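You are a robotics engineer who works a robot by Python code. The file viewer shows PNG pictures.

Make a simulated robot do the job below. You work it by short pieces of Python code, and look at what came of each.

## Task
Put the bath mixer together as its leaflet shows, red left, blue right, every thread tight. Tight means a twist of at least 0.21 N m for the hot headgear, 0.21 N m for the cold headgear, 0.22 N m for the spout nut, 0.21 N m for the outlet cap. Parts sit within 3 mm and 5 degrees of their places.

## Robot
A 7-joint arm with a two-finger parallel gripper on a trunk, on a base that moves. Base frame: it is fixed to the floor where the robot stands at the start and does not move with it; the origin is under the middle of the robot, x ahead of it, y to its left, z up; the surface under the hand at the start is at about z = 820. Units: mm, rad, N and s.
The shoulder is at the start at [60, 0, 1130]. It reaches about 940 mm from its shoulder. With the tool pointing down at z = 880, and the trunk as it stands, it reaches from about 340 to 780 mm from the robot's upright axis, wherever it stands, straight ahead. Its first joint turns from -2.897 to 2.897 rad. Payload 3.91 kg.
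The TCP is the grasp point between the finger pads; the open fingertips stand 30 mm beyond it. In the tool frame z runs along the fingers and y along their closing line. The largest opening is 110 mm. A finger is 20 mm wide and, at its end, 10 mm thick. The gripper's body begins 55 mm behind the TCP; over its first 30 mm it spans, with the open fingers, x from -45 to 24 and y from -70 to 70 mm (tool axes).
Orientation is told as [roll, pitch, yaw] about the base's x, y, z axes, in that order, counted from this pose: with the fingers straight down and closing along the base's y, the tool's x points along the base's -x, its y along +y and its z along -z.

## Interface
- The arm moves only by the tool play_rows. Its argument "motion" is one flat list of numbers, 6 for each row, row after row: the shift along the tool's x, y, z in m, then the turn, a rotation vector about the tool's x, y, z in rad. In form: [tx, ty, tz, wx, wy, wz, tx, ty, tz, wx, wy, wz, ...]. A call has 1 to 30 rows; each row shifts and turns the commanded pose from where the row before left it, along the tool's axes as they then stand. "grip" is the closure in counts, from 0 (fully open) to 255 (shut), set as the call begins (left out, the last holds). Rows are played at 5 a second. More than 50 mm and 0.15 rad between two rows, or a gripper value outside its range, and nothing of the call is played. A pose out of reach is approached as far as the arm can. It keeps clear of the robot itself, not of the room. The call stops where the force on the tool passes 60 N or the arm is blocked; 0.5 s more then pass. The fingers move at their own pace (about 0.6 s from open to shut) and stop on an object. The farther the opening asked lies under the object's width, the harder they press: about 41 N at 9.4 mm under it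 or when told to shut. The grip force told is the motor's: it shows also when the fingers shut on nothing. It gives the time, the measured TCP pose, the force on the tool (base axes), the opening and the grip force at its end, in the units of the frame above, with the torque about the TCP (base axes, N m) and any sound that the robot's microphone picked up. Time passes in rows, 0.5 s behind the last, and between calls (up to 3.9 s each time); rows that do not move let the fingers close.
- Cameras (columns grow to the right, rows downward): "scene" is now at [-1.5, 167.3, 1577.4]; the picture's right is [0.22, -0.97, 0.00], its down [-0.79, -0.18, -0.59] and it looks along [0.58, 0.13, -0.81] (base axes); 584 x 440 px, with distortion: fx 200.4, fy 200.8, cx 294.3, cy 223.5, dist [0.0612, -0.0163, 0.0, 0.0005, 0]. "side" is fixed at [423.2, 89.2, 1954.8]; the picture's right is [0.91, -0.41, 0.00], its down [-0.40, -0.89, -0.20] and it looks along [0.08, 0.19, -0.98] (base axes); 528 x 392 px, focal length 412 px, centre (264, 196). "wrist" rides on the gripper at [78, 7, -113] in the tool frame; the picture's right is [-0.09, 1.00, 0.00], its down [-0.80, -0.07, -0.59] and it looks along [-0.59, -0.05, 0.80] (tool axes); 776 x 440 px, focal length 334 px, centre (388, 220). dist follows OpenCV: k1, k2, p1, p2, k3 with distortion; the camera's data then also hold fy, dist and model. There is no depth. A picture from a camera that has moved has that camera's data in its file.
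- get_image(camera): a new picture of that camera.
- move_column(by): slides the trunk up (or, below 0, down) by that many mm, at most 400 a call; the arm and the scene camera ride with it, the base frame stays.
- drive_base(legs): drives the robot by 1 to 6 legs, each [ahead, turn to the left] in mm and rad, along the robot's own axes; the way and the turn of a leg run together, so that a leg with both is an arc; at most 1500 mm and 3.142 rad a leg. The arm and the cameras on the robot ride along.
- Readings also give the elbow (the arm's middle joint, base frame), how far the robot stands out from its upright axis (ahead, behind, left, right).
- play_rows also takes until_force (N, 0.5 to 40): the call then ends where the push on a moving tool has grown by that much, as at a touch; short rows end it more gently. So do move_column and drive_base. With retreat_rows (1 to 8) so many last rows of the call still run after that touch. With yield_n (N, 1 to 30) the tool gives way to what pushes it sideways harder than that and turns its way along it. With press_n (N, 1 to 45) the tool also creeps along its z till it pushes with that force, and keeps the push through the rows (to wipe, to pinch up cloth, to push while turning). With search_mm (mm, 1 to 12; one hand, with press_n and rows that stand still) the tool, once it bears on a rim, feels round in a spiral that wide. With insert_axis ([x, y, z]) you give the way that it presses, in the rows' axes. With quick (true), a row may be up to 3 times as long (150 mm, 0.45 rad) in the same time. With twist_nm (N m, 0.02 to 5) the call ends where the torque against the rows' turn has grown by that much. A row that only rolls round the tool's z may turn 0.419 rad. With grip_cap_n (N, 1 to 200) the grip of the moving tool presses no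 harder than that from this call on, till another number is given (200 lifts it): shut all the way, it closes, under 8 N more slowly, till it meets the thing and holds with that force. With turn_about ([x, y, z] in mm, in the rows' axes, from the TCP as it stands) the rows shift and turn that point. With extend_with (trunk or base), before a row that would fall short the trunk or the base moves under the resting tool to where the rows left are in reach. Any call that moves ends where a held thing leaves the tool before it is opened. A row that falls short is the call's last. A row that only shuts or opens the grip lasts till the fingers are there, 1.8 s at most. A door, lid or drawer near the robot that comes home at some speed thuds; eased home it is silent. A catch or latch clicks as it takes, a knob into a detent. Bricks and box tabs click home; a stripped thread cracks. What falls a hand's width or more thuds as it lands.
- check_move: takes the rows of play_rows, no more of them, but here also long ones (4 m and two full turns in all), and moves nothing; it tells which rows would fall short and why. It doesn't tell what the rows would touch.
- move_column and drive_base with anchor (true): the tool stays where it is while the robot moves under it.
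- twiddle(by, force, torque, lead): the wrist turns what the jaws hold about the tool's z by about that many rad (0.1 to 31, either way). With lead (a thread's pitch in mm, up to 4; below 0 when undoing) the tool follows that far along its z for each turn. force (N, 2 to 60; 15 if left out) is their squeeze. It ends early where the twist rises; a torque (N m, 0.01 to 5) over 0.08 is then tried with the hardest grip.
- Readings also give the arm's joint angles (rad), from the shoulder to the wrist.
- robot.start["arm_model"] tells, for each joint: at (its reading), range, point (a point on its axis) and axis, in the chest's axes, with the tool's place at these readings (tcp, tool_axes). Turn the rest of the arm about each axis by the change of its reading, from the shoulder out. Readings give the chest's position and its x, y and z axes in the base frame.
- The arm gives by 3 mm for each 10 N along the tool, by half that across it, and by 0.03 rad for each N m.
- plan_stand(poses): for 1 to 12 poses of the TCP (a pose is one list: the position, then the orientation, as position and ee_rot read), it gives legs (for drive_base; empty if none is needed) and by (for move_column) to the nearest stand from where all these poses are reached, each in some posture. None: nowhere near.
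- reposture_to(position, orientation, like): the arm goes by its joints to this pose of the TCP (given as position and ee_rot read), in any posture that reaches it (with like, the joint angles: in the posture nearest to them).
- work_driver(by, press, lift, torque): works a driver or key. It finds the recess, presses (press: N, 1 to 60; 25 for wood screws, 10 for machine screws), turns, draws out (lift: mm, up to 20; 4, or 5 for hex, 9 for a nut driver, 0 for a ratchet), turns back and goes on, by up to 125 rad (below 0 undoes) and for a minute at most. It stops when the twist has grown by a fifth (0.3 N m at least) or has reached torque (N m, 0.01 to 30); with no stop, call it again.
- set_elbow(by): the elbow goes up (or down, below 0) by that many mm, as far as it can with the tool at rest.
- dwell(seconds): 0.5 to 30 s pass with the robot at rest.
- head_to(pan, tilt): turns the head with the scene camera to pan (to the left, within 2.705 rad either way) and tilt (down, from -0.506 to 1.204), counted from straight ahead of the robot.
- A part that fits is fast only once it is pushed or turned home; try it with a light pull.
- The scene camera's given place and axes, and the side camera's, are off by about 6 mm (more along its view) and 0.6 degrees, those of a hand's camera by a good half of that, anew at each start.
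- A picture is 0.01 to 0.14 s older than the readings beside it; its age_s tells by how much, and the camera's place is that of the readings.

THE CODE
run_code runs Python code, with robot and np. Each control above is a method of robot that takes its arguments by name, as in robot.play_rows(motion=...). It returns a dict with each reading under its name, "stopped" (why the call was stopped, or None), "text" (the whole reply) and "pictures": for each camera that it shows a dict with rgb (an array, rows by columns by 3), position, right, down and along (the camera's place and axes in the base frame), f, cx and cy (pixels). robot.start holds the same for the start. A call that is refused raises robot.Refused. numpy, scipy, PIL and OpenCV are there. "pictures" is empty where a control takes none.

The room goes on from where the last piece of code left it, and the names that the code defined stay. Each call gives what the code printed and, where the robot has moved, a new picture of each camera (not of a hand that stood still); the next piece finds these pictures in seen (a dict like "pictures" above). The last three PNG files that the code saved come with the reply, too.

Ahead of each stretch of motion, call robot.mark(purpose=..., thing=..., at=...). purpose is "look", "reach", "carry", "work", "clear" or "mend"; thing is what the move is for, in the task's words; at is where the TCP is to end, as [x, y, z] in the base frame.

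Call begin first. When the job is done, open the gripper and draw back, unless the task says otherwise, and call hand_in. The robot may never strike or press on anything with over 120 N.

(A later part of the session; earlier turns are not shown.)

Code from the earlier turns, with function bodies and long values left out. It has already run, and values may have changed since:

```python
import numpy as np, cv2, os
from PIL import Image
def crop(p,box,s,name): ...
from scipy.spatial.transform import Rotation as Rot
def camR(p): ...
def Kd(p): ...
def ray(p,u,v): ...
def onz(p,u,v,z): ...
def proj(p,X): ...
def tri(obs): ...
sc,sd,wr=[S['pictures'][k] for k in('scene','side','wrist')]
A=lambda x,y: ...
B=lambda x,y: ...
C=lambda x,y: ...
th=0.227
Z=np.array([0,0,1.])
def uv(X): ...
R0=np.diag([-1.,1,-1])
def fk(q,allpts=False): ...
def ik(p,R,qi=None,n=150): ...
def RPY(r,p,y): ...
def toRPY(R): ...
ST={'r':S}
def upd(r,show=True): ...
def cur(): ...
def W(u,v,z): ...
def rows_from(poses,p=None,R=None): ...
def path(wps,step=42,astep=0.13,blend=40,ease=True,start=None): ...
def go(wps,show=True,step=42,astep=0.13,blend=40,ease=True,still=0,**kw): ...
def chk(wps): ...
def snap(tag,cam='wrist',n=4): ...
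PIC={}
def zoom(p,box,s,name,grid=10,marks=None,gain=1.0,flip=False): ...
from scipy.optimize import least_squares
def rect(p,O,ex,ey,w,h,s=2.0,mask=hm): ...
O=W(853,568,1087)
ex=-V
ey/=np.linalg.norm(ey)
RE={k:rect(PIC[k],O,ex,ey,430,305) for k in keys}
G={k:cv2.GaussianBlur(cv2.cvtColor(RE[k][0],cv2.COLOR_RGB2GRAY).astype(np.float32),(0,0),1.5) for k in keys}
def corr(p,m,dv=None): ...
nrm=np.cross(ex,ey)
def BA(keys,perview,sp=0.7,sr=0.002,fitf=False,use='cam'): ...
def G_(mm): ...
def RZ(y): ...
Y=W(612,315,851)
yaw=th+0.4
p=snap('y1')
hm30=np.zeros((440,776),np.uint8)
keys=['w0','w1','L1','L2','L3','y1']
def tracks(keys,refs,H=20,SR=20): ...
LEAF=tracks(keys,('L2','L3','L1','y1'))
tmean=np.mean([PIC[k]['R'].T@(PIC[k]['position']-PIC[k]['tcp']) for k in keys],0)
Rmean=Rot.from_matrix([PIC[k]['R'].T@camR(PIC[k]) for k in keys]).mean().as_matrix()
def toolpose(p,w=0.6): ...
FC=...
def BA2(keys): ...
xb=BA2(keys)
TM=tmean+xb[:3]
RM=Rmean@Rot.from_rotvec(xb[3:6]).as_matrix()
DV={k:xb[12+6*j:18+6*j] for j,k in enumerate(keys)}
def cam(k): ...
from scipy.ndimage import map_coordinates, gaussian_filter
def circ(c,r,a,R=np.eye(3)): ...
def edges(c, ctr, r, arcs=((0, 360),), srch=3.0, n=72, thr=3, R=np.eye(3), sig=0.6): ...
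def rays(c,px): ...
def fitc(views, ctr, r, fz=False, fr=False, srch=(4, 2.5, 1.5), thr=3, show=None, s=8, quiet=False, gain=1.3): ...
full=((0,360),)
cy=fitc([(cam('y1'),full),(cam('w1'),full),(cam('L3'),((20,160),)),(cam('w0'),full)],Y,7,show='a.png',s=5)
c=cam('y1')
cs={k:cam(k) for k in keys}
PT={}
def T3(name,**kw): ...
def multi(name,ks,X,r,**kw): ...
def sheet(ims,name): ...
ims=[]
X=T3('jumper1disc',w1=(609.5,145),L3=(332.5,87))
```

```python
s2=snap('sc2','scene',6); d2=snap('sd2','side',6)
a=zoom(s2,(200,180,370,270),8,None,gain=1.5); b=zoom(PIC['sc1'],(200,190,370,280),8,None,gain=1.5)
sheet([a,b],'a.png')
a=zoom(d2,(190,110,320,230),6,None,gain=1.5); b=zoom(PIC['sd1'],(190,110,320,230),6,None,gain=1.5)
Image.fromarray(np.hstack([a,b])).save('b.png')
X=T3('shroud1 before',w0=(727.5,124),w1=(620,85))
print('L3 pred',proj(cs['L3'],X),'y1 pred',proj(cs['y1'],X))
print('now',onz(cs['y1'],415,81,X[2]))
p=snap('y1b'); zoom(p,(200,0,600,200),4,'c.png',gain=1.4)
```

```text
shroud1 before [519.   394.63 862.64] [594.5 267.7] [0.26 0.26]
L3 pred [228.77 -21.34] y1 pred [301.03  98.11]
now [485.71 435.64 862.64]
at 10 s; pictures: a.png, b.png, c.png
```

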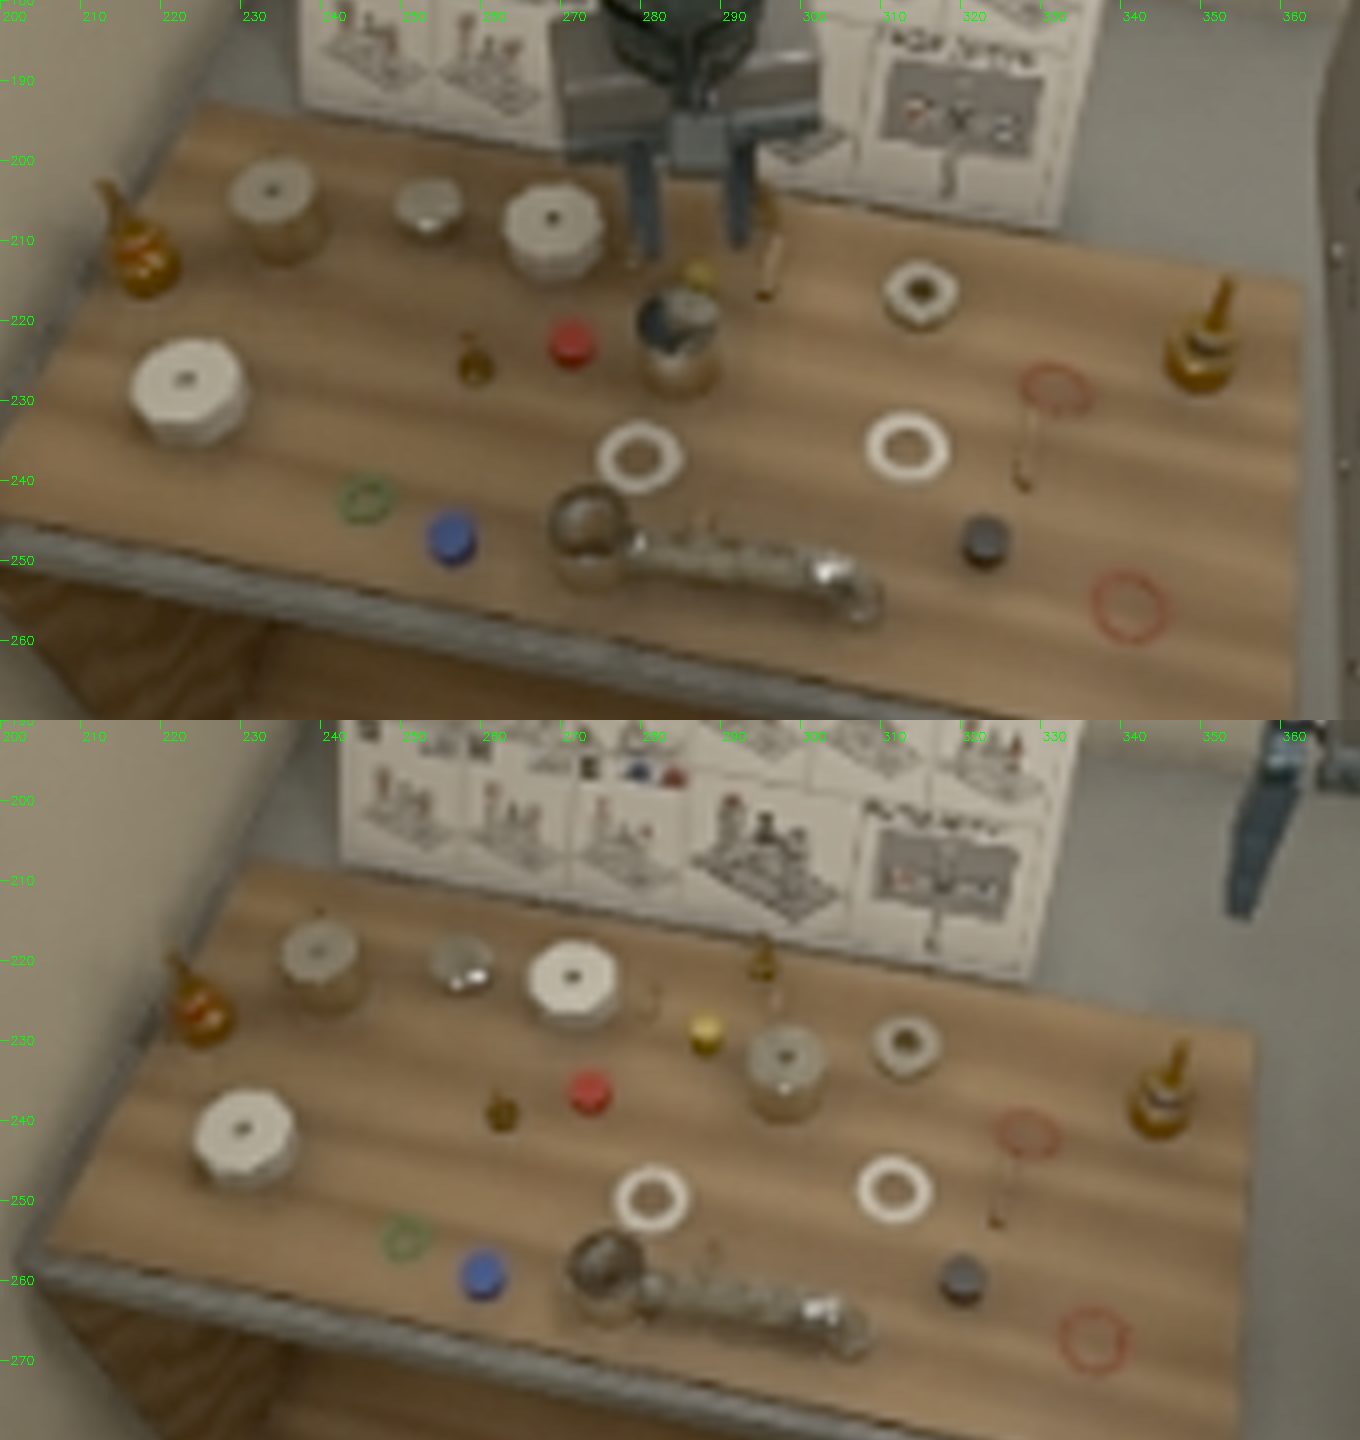

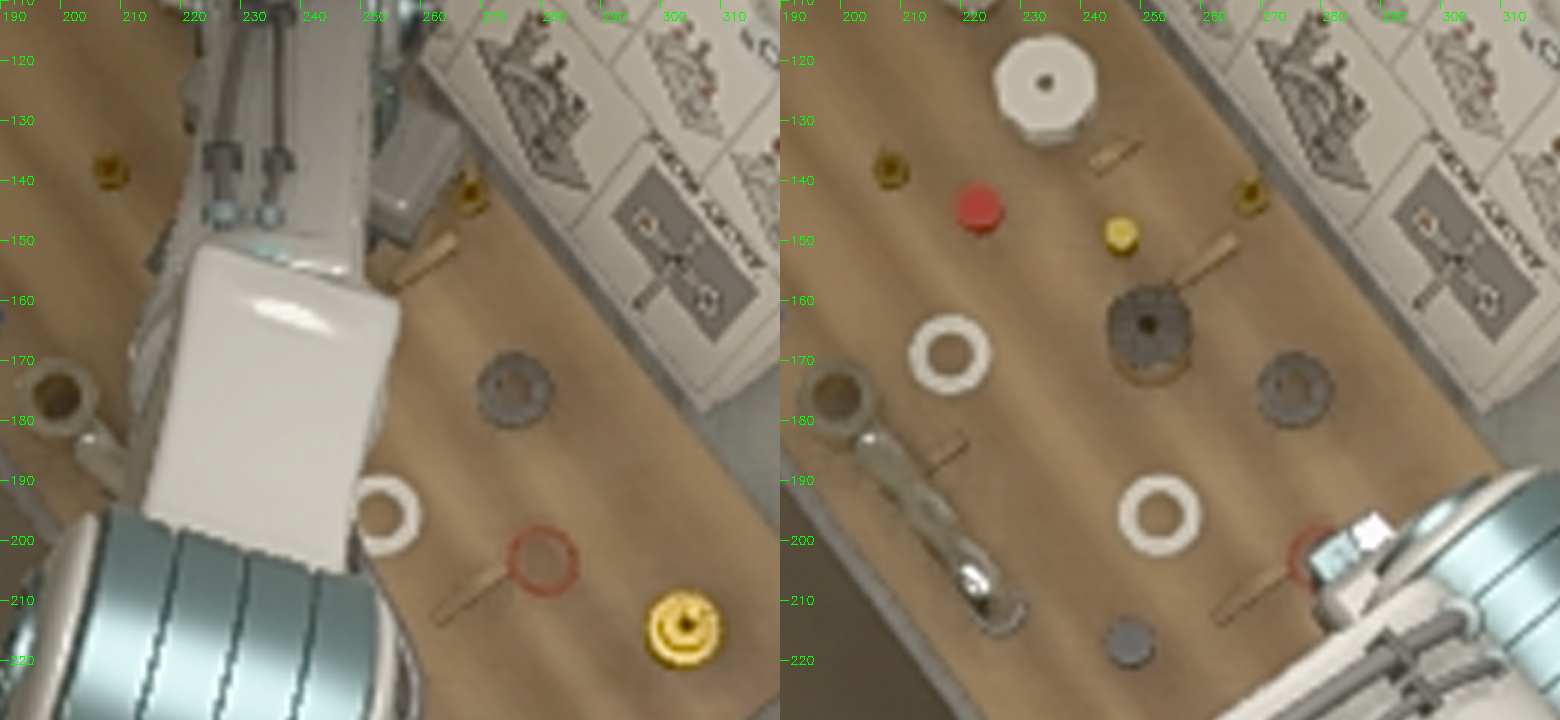

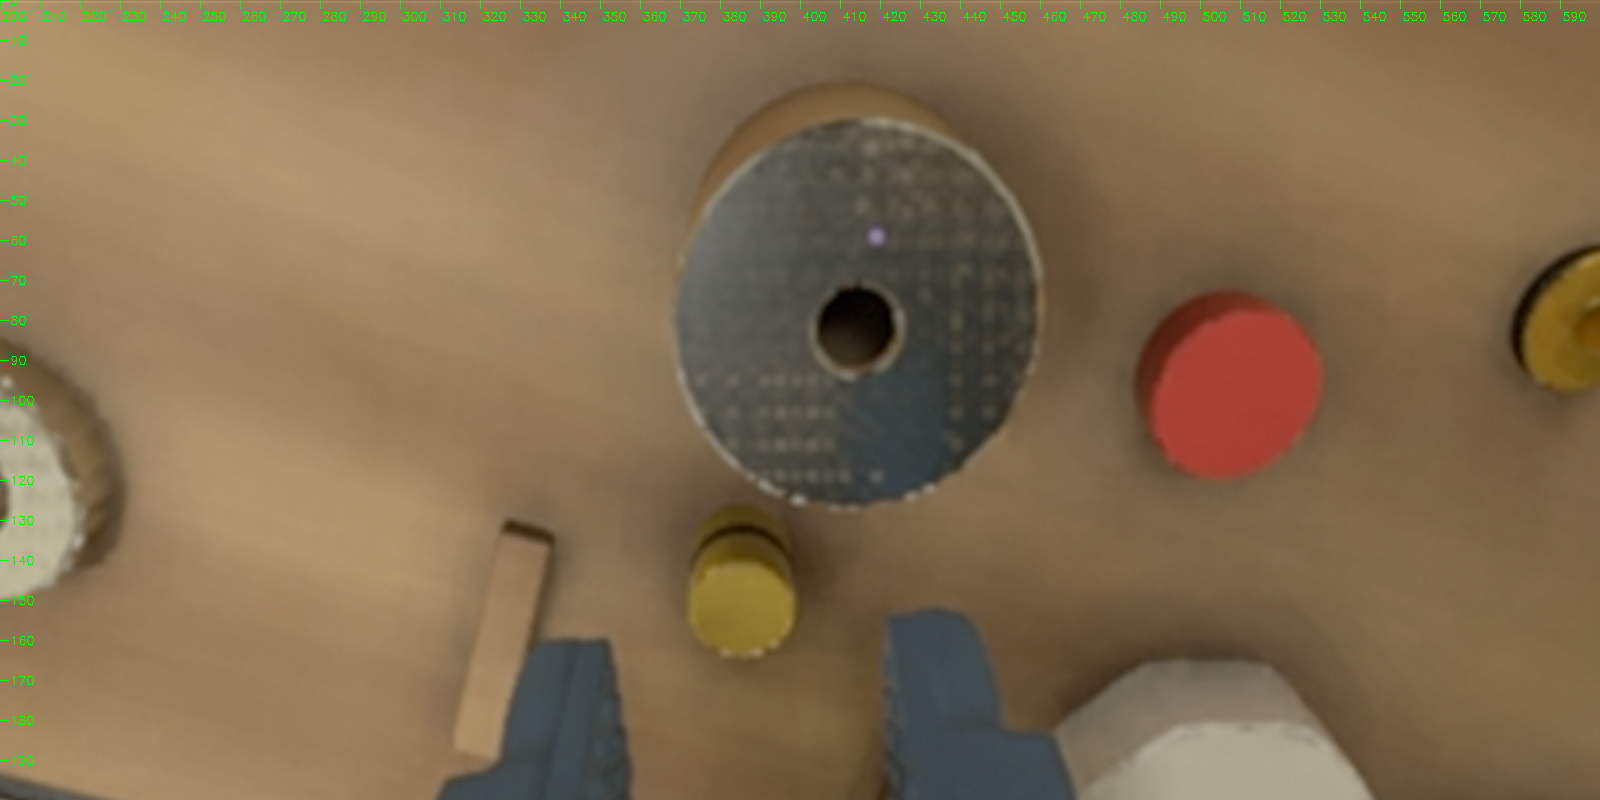

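```python
def cur():
    r=ST['r']
    if ST.get('fused') is not None and ST['fused'][0] is r: return ST['fused'][1].copy(),ST['fused'][2].copy()
    return np.array(r['position'],float),RPY(*r['ee_rot'])
def snap(tag,cam_='wrist',n=4):
    ims=[]
    for i in range(n):
        p=robot.get_image(camera=cam_)['pictures'][cam_]; ims.append(p['rgb'].astype(np.float32))
    r=ST['r']; p=dict(p); p['rgb']=np.clip(np.mean(ims[1:] if n>2 else ims,0)+.5,0,255).astype(np.uint8)
    p['tcp'],p['R']=np.array(r['position'],float),RPY(*r['ee_rot']); p['open']=r['opening']; p['tag']=tag; p['q']=r['joint angles']; PIC[tag]=p
    if cam_=='wrist':
        c=cam(tag); cs[tag]=c; ST['fused']=(r,c['tcp'],c['R']); return c
    return p
def grip(mm,cap=None,n=1,show=True):
    kw={} if cap is None else dict(grip_cap_n=cap)
    return upd(robot.play_rows(motion=[0.]*6*n,grip=G_(mm),**kw),show)
c=snap('y1c')
x=fitc([(c,full)],cy[:3],cy[3],fz=True)
tgt=np.array([x[0],x[1],850.1-7+30])
robot.mark(purpose='reach',thing='yellow cartridge',at=tgt.tolist())
go([(tgt+22*Z,RZ(yaw)),(tgt,RZ(yaw))],step=20,blend=8,grip=G_(26))
c=snap('y2')
x=fitc([(c,full)],x[:3],cy[3],fz=True,show='a.png');print('tool',c['tcp'],c['R'].T@(x[:3]-c['tcp']))
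x2=fitc([(c,full),(cs['y1c'],full)],x[:3],cy[3])
```

```text
circle [527.53 444.45 850.11] dia 14.29 med res px 0.19 [70]
t 11.2 stop: None pos [525.7, 444.4, 873.9] rot [-0.002, -0.004, 0.617] F [-0.1, -0.1, 0.1] T [0.02, -0.01, 0.01] open 26.2 ff 0.1
   > joints allow a turn about the tool's z of: [3.665, -4.014]
   err [-1.83 -0.05  0.8 ] [0.0007, -0.0044, -0.01] q [-0.316, 0.682, 0.426, 1.761, -0.384, 0.777, 0.538]
circle [526.87 444.44 850.11] dia 13.91 med res px 0.31 [69]
tool [526.36 444.35 873.79] [-0.38 -0.16 23.68]
circle [529.69 445.81 844.63] dia 14.64 med res px 0.27 [70, 71]
at 11 s; pictures: scene, wrist, side, a.png
```

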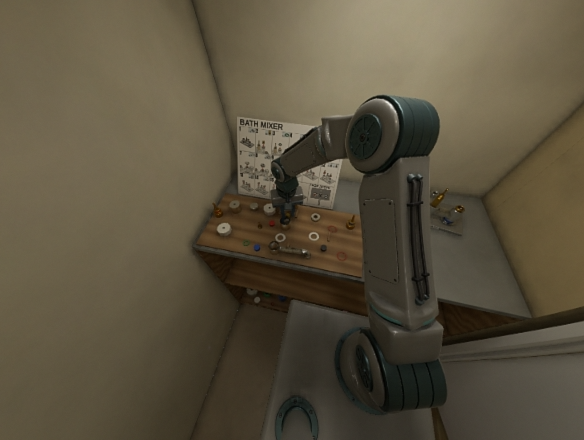

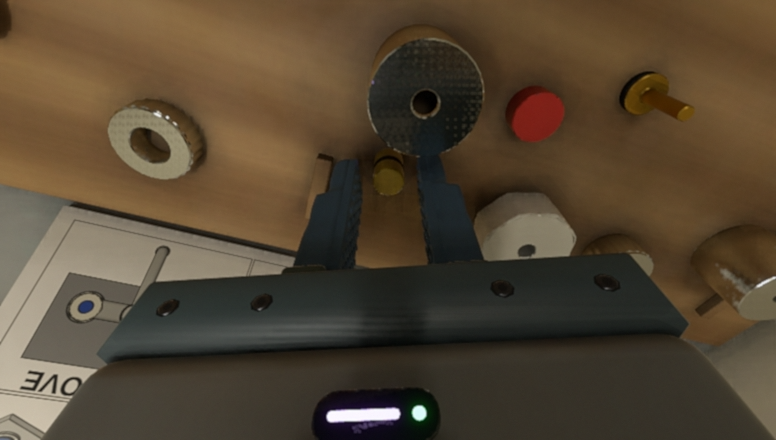

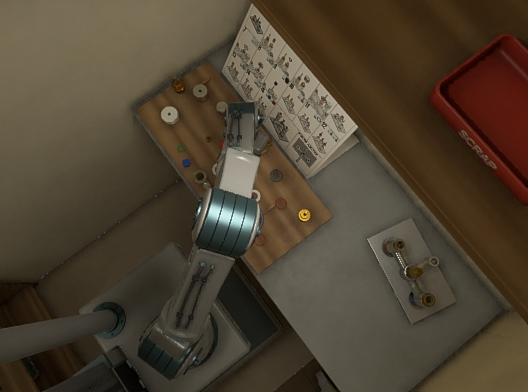

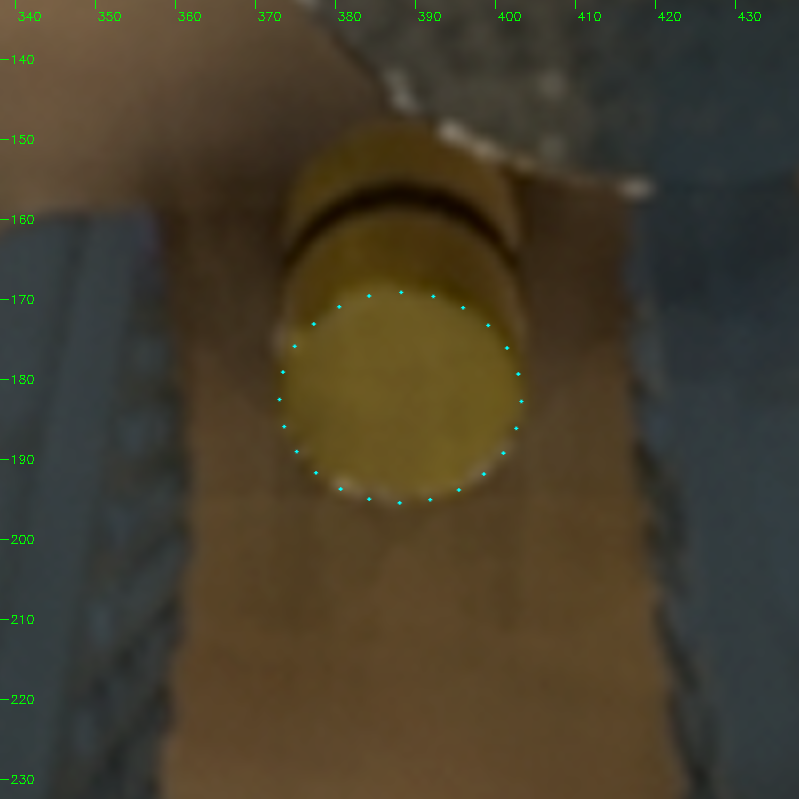

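```python
grip(0,cap=20)
c=snap('y3')
s3=snap('sc3','scene',8)
a=zoom(s3,(410,180,480,245),10,None,gain=1.5); b=zoom(PIC['sc1'],(390,195,460,260),10,None,gain=1.5)
Image.fromarray(np.hstack([a,b])).save('a.png')
a=zoom(PIC['sd1'],(370,220,460,320),9,None,gain=1.5); b=zoom(PIC['w1'],(130,170,330,270),5,None,gain=1.5)
sheet([a,b],'b.png')
```

```text
t 12.1 stop: None pos [526.2, 444.1, 873.8] rot [-0.003, -0.004, 0.624] F [0.2, 0.2, 0.2] T [-0.02, 0.0, 0.01] open 12.9 ff 18.3
   > mean force: [-0.05, -0.29, 0.53]
   > joints allow a turn about the tool's z of: [3.665, -4.014]
at 12 s; pictures: scene, wrist, side, a.png, b.png
```

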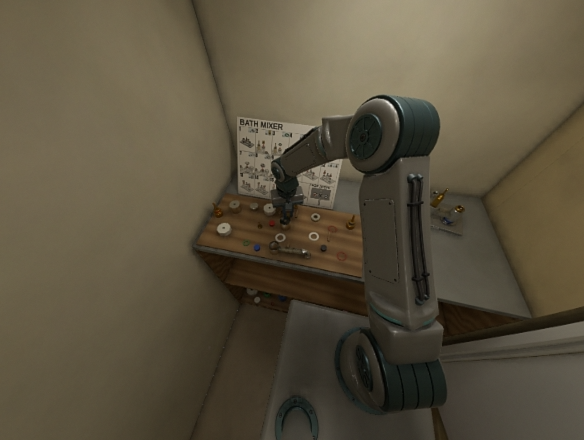

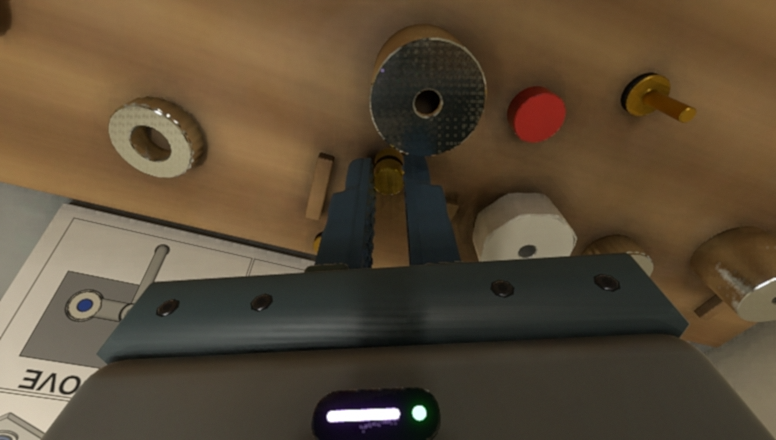

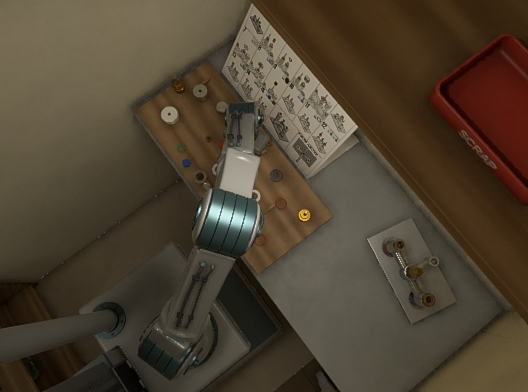

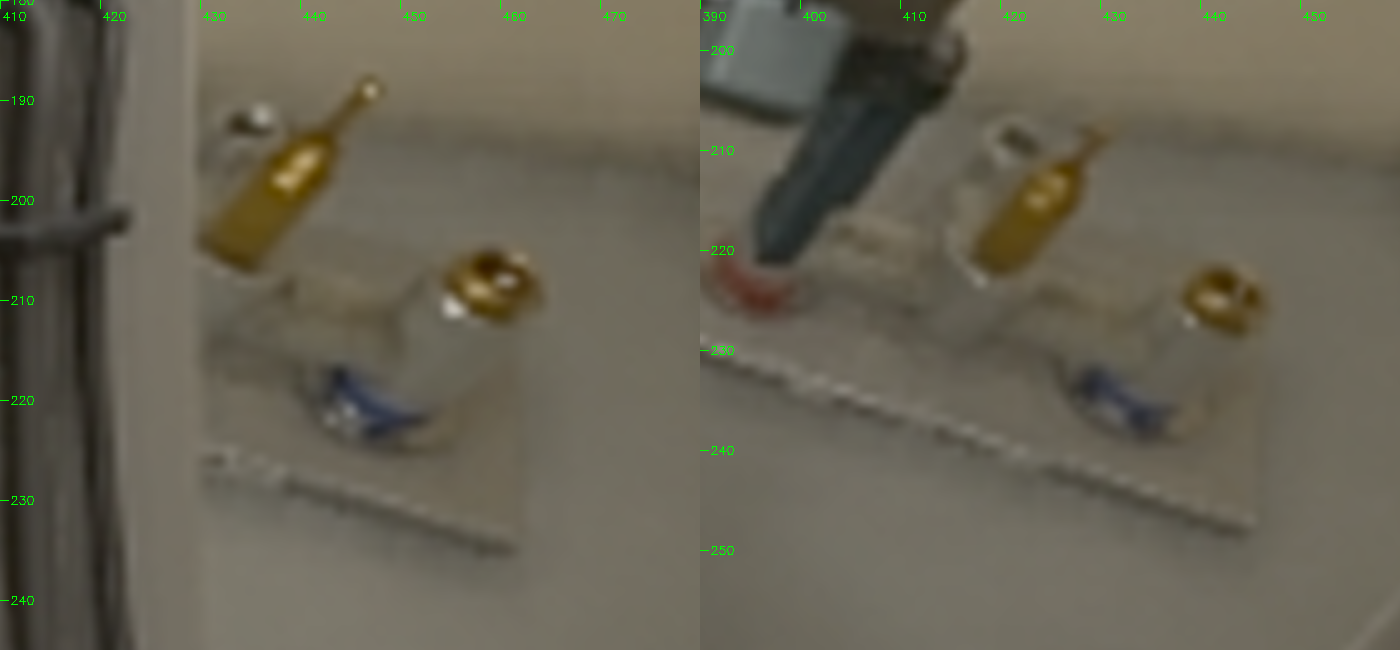

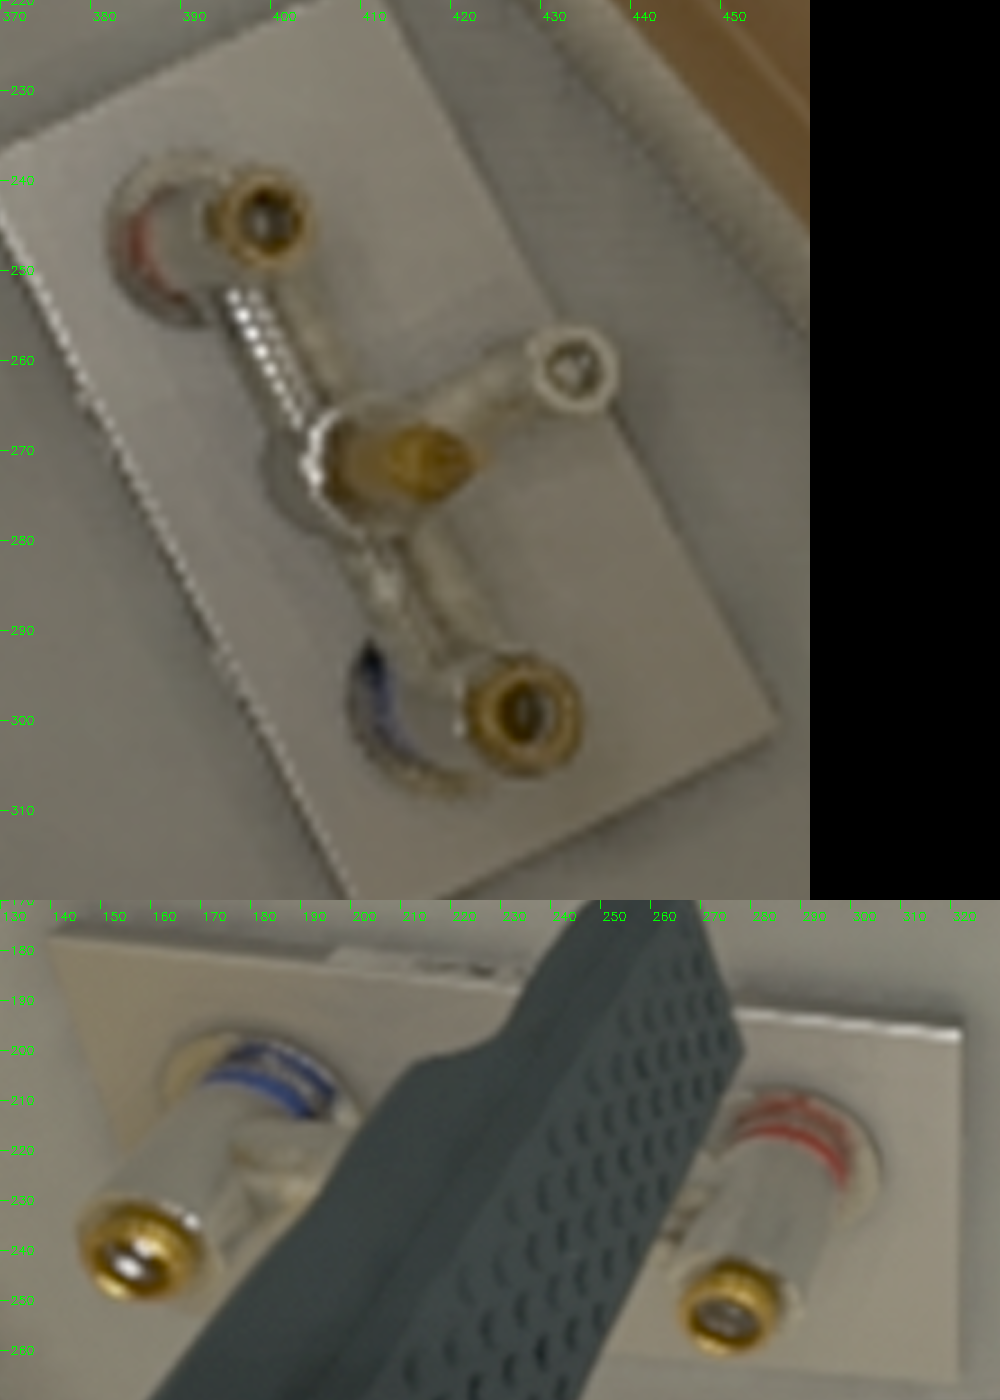

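```python
sd1=PIC['sd1'];sc1=PIC['sc1'];sc3=PIC['sc3']
for nm,o in {'rod':[(sc3,447,188.5),(sc1,429.7,208.6),(sd1,422.5,271)],'outlet':[(sc3,435.3,191.8),(sc1,421.5,208.8),(sd1,433.8,261)],
 'cold':[(sc3,459.5,207.5),(sc1,442.5,224),(sd1,428.5,299.3),(cs['w1'],156.5,242.5)],'hot':[(sd1,399.8,244.5),(cs['w1'],275.5,253.5),(sc,*A(945,320))]}.items():
    X,e=tri(o);print(nm,X,np.array(e))
```

```text
rod [767.88 -42.71 981.85] [2.12 1.96 1.94]
outlet [831.74 -41.54 910.08] [0.99 0.31 0.97]
cold [ 772.52 -117.57  914.6 ] [3.39 3.53 1.59 6.34]
hot [774.33  30.62 907.41] [0.59 3.25 2.91]
at 12 s; pictures: none, as the robot has not moved
```

```python
p0,Rc0=cur()
robot.mark(purpose='carry',thing='yellow cartridge',at=[832,-42,942])
P1=np.array([805,45,1000.])
print(chk([(p0+70*Z,Rc0),(P1,RZ(0)),(np.array([832,-42,975.]),RZ(0))]))
go([(p0+75*Z,Rc0),(P1,RZ(0))],blend=30)
c=snap('m1')
zoom(c,(100,0,500,280),4,'a.png',gain=1.3)
```

```text
every row is in reach
t 15.6 stop: None pos [804.2, 44.1, 998.0] rot [0.0, 0.002, 0.0] F [0.1, 0.0, 0.0] T [-0.02, -0.01, -0.03] open 12.9 ff 17.9
   > joints allow a turn about the tool's z of: [3.316, -3.491]
   err [-0.8 -0.9 -2. ] [-0.0, 0.002, 0.0] q [0.367, 0.74, 0.236, 1.194, -0.171, 1.229, 0.089]
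at 16 s; pictures: scene, wrist, side, a.png
```

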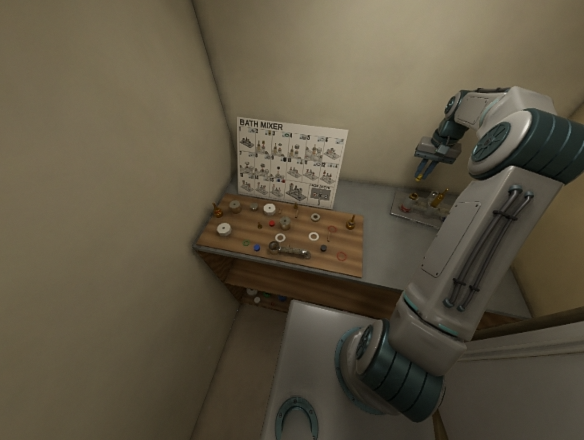

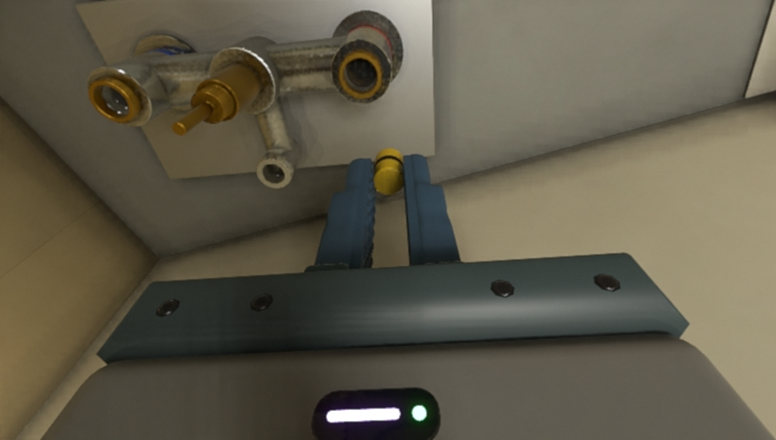

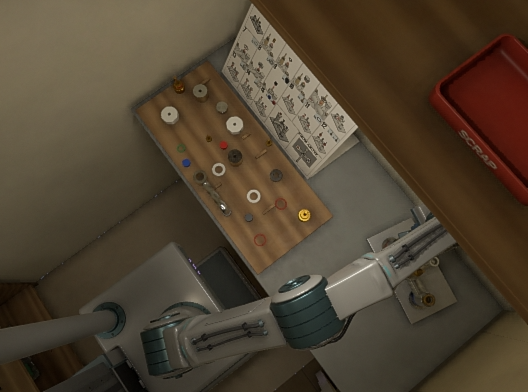

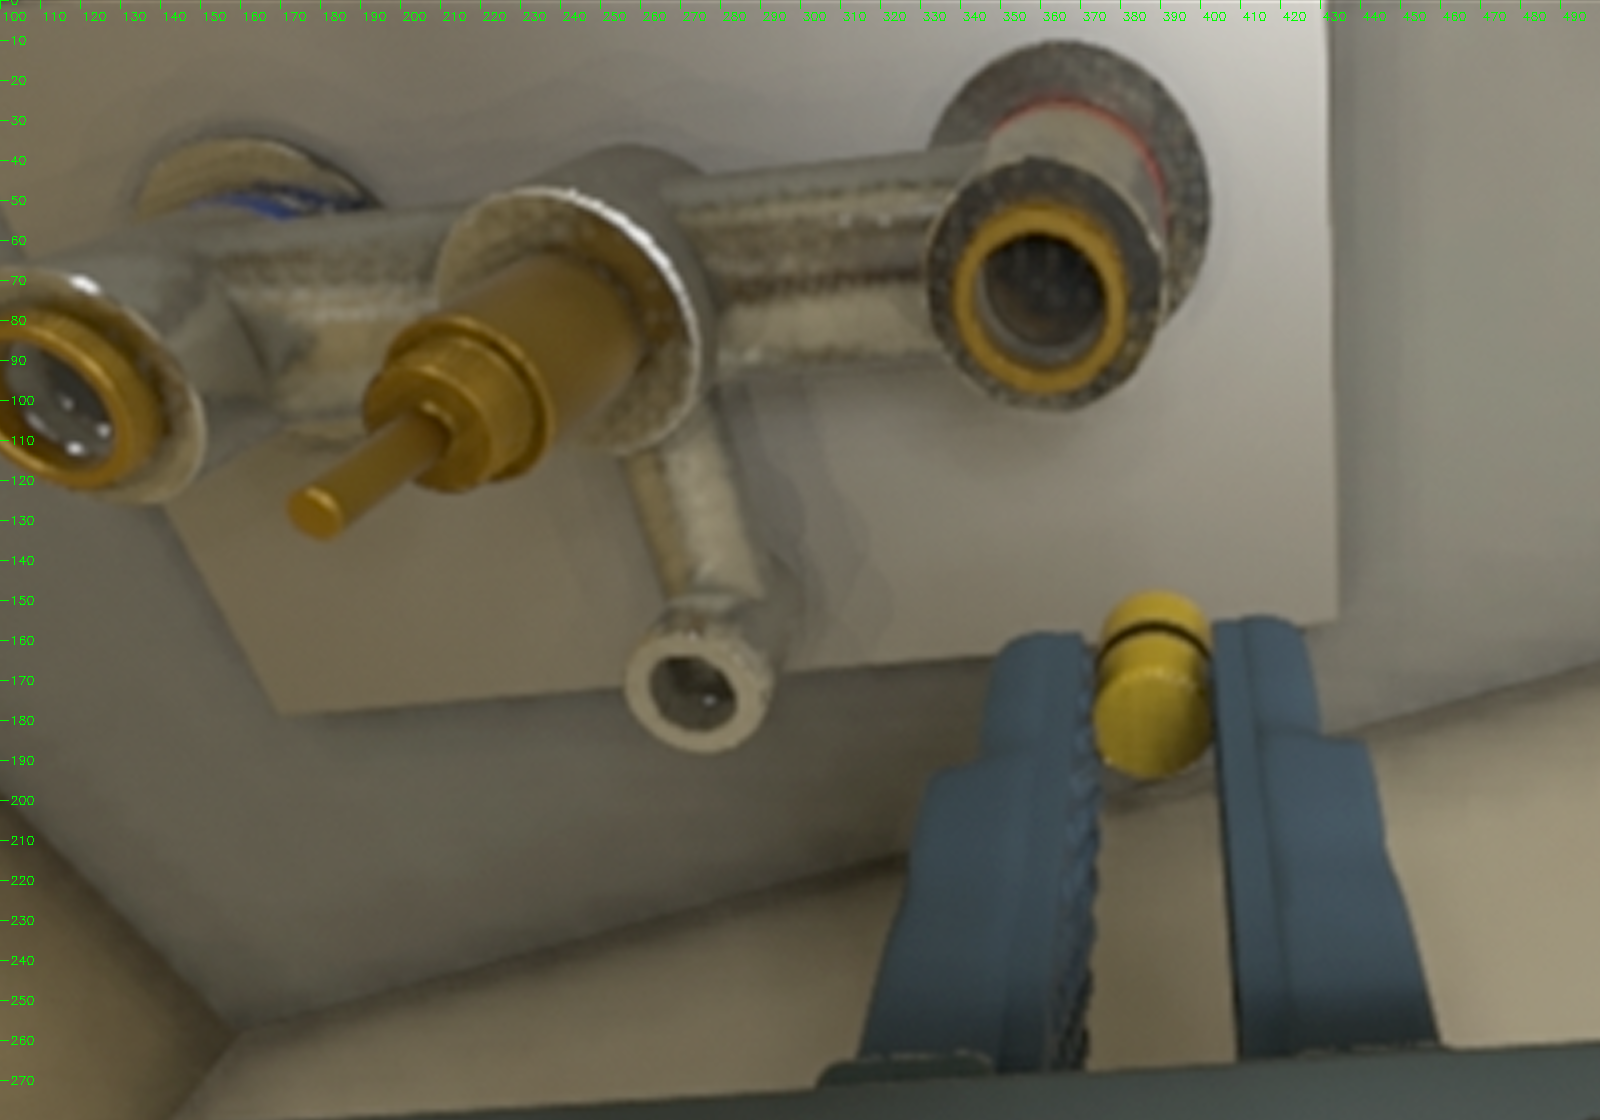

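```python
X=onz(cs['m1'],274,172.5,910);print(X)
go([(np.array([X[0],X[1],990.]),RZ(0))])
c=snap('m2')
zoom(c,(180,0,600,220),4,'a.png',gain=1.3)
```

```text
[827.02 -34.46 910.  ]
t 16.6 stop: None pos [828.6, -35.8, 991.7] rot [0.003, 0.001, -0.005] F [0.1, 0.6, -0.4] T [0.02, 0.0, -0.01] open 12.9 ff 17.9
   > joints allow a turn about the tool's z of: [3.316, -3.316]
   err [ 1.58 -1.34  1.7 ] [0.003, 0.001, -0.005] q [0.483, 0.841, 0.258, 1.028, -0.195, 1.293, -0.026]
at 17 s; pictures: scene, wrist, side, a.png
```

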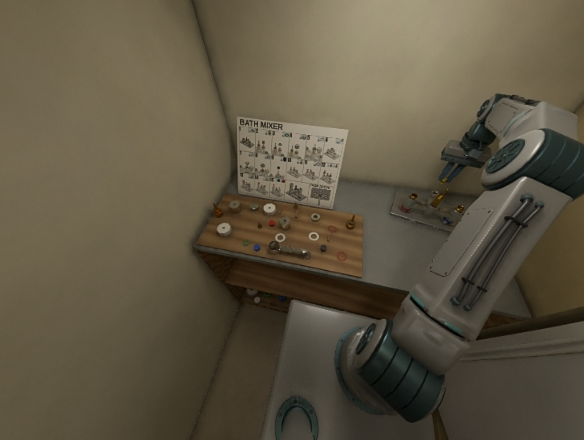

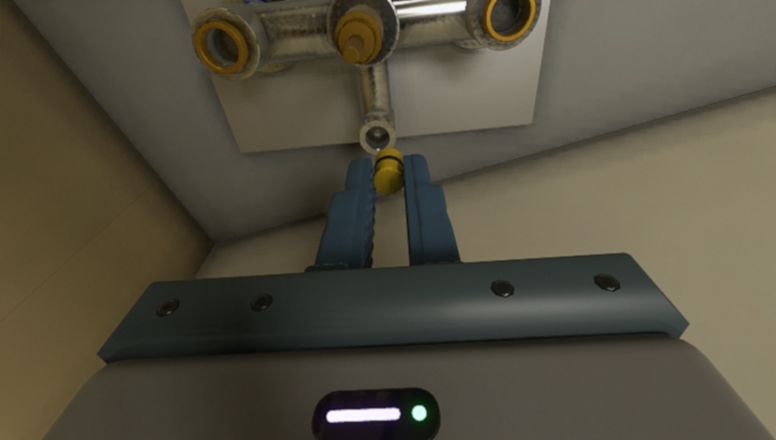

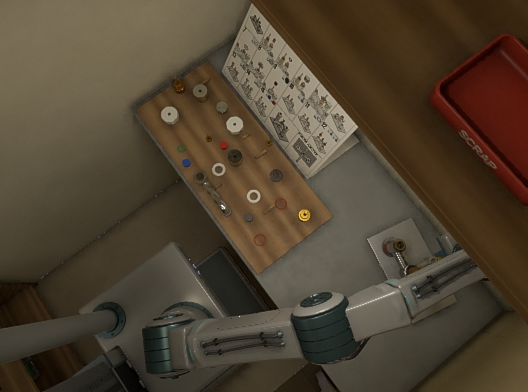

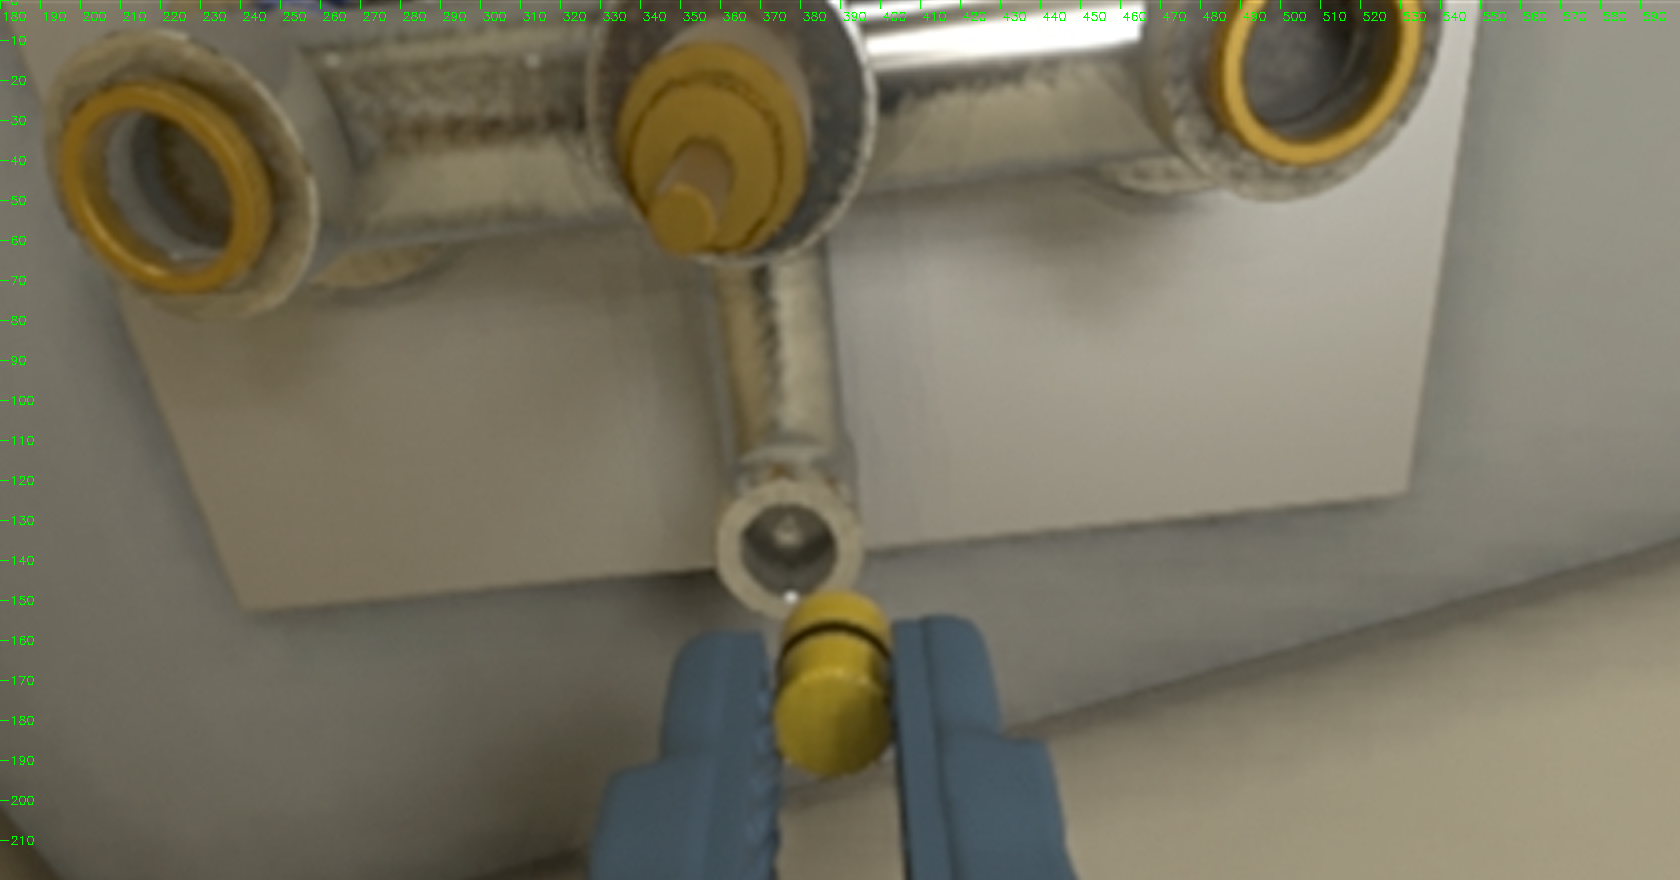

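```python
ims=[]
X=T3('outlet',m1=(274,173),m2=(377,137.5)); ims.append(multi('bore',dict(m1=full,m2=full),X,7.3,srch=(2,1.5,1)))
ims.append(multi('outlet',dict(m1=((0,230),),m2=((100,380),)),X,11.3,srch=(2,1.5,1)))
X=T3('rod',m1=(178.5,128.5),m2=(350.5,54.5)); ims.append(multi('rod',dict(m1=full,m2=full),X,2.6,srch=(2,1.5,1)))
sheet(ims,'a.png');ims=[]
X=T3('hot',m1=(360,75),m2=(509,12)); ims.append(multi('hot',dict(m1=full,m2=full),X,11.5,srch=(3,2,1)))
X=T3('cold',m1=(109,102),m2=(219,47.5)); ims.append(multi('cold',dict(m1=((60,240),),m2=((60,240),)),X,12,srch=(3,2,1)))
X=T3('collar',m1=(241,81),m2=(362,25)); ims.append(multi('collar',dict(m1=((200,440),),m2=((-40,80),(150,220))),X,19,srch=(4,2,1)))
sheet(ims,'b.png')
T3('plateBL',m1=(434.3,154.5),m2=(532,122.5),w1=(321.3,266));T3('plateBR',m1=(170,178.5),m2=(241.2,152.7));T3('corner',m1=(159,258),m2=(216,241.5))
c=cs['m2']
def tcam(c):  # the same picture in tool coordinates turned z-up (x forward at yaw 0), origin TCP
    Rc=R0@RM; return dict(rgb=c['rgb'],position=R0@TM,right=Rc[:,0],down=Rc[:,1],along=Rc[:,2],f=334.,cx=388.,cy=220.)
t=tcam(c); xt=fitc([(t,((20,160),(200,340)))],[0,0,-23.7],7.1,fz=True)
xb_=fitc([(t,((215,325),))],[0,0,-46],7.1,fz=True,fr=True)
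```

```text
outlet [838.48 -44.12 887.98] [ 807.04 -231.69] [0.01 0.01]
bore: circle [837.53 -43.88 890.53] dia 15.95 med res px 0.13 [72, 68]
outlet: circle [837.76 -43.85 890.39] dia 24.09 med res px 0.16 [46, 53]
rod [773.53 -44.46 968.05] [ 743.68 -217.41] [0.13 0.13]
rod: circle [773.79 -44.57 967.58] dia 6.01 med res px 0.23 [61, 65]
hot [772.59  30.41 903.64] [ 759.61 -144.24] [0.08 0.08]
hot: circle [772.18  29.36 906.02] dia 21.79 med res px 0.19 [43, 36]
cold [ 773.69 -118.2   909.19] [ 727.24 -289.29] [0.18 0.18]
cold: circle [ 775.19 -122.5   902.61] dia 25.01 med res px 0.17 [26, 23]
collar [772.59 -44.84 890.71] [ 742.67 -217.57] [0.03 0.03]
collar: circle [773.86 -45.51 890.19] dia 38.57 med res px 0.16 [42, 32]
plateBL [861.01  80.66 830.92] [ 857.07 -115.19] [0.29 0.19 0.27]
plateBR [ 862.67 -165.51  835.01] [ 803.29 -355.41] [0.18 0.18]
corner [ 961.57 -230.17  829.97] [ 885.1  -440.67] [0.66 0.66]
circle [ -0.57   0.07 -23.7 ] dia 14.24 med res px 0.21 [46]
circle [  0.19  -0.01 -46.  ] dia 14.2 med res px 0.31 [20]
at 17 s; pictures: a.png, t.png, b.png
```

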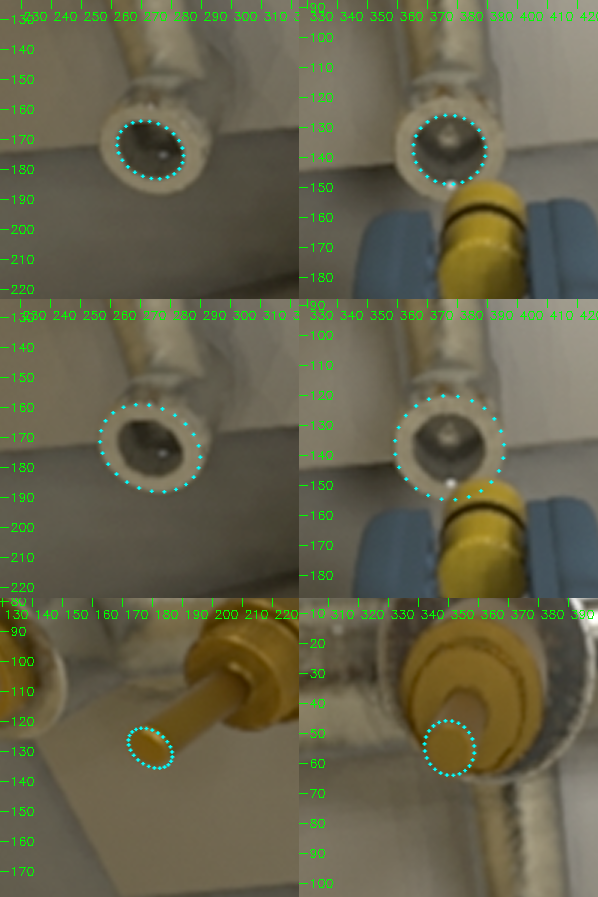

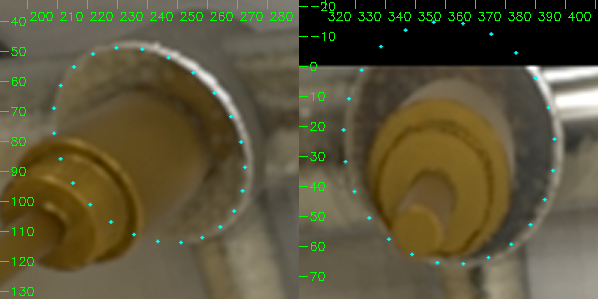

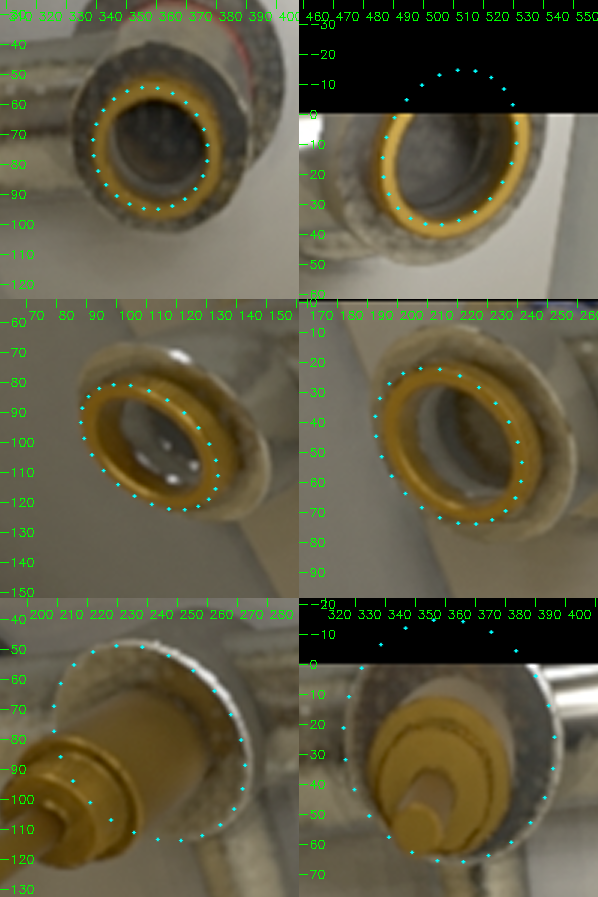

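```python
OUT=np.array([837.65,-43.87,890.4])
go([(OUT+(46+6)*Z,RZ(0))],step=25)
c=snap('m3')
x=fitc([(c,((170,370),))],OUT,12.05,fz=True,fr=True,srch=(3,2,1),show='a.png');print('tool',c['tcp'],x[:3]-c['tcp'],toRPY(c['R'])*1e3)
```

```text
t 17.8 stop: None pos [836.4, -43.1, 943.1] rot [0.003, 0.001, -0.005] F [1.2, -0.9, 0.2] T [0.02, 0.02, -0.02] open 12.9 ff 18.6
   > joints allow a turn about the tool's z of: [3.491, -3.316]
   err [-1.25  0.77  0.7 ] [0.003, 0.001, -0.005] q [0.485, 0.911, 0.246, 1.035, -0.202, 1.216, -0.035]
circle [838.74 -45.01 890.4 ] dia 24.1 med res px 0.22 [34]
tool [836.93 -43.93 942.75] [  1.81  -1.08 -52.35] [ 3.15  0.55 -4.29]
at 18 s; pictures: scene, wrist, side, a.png
```

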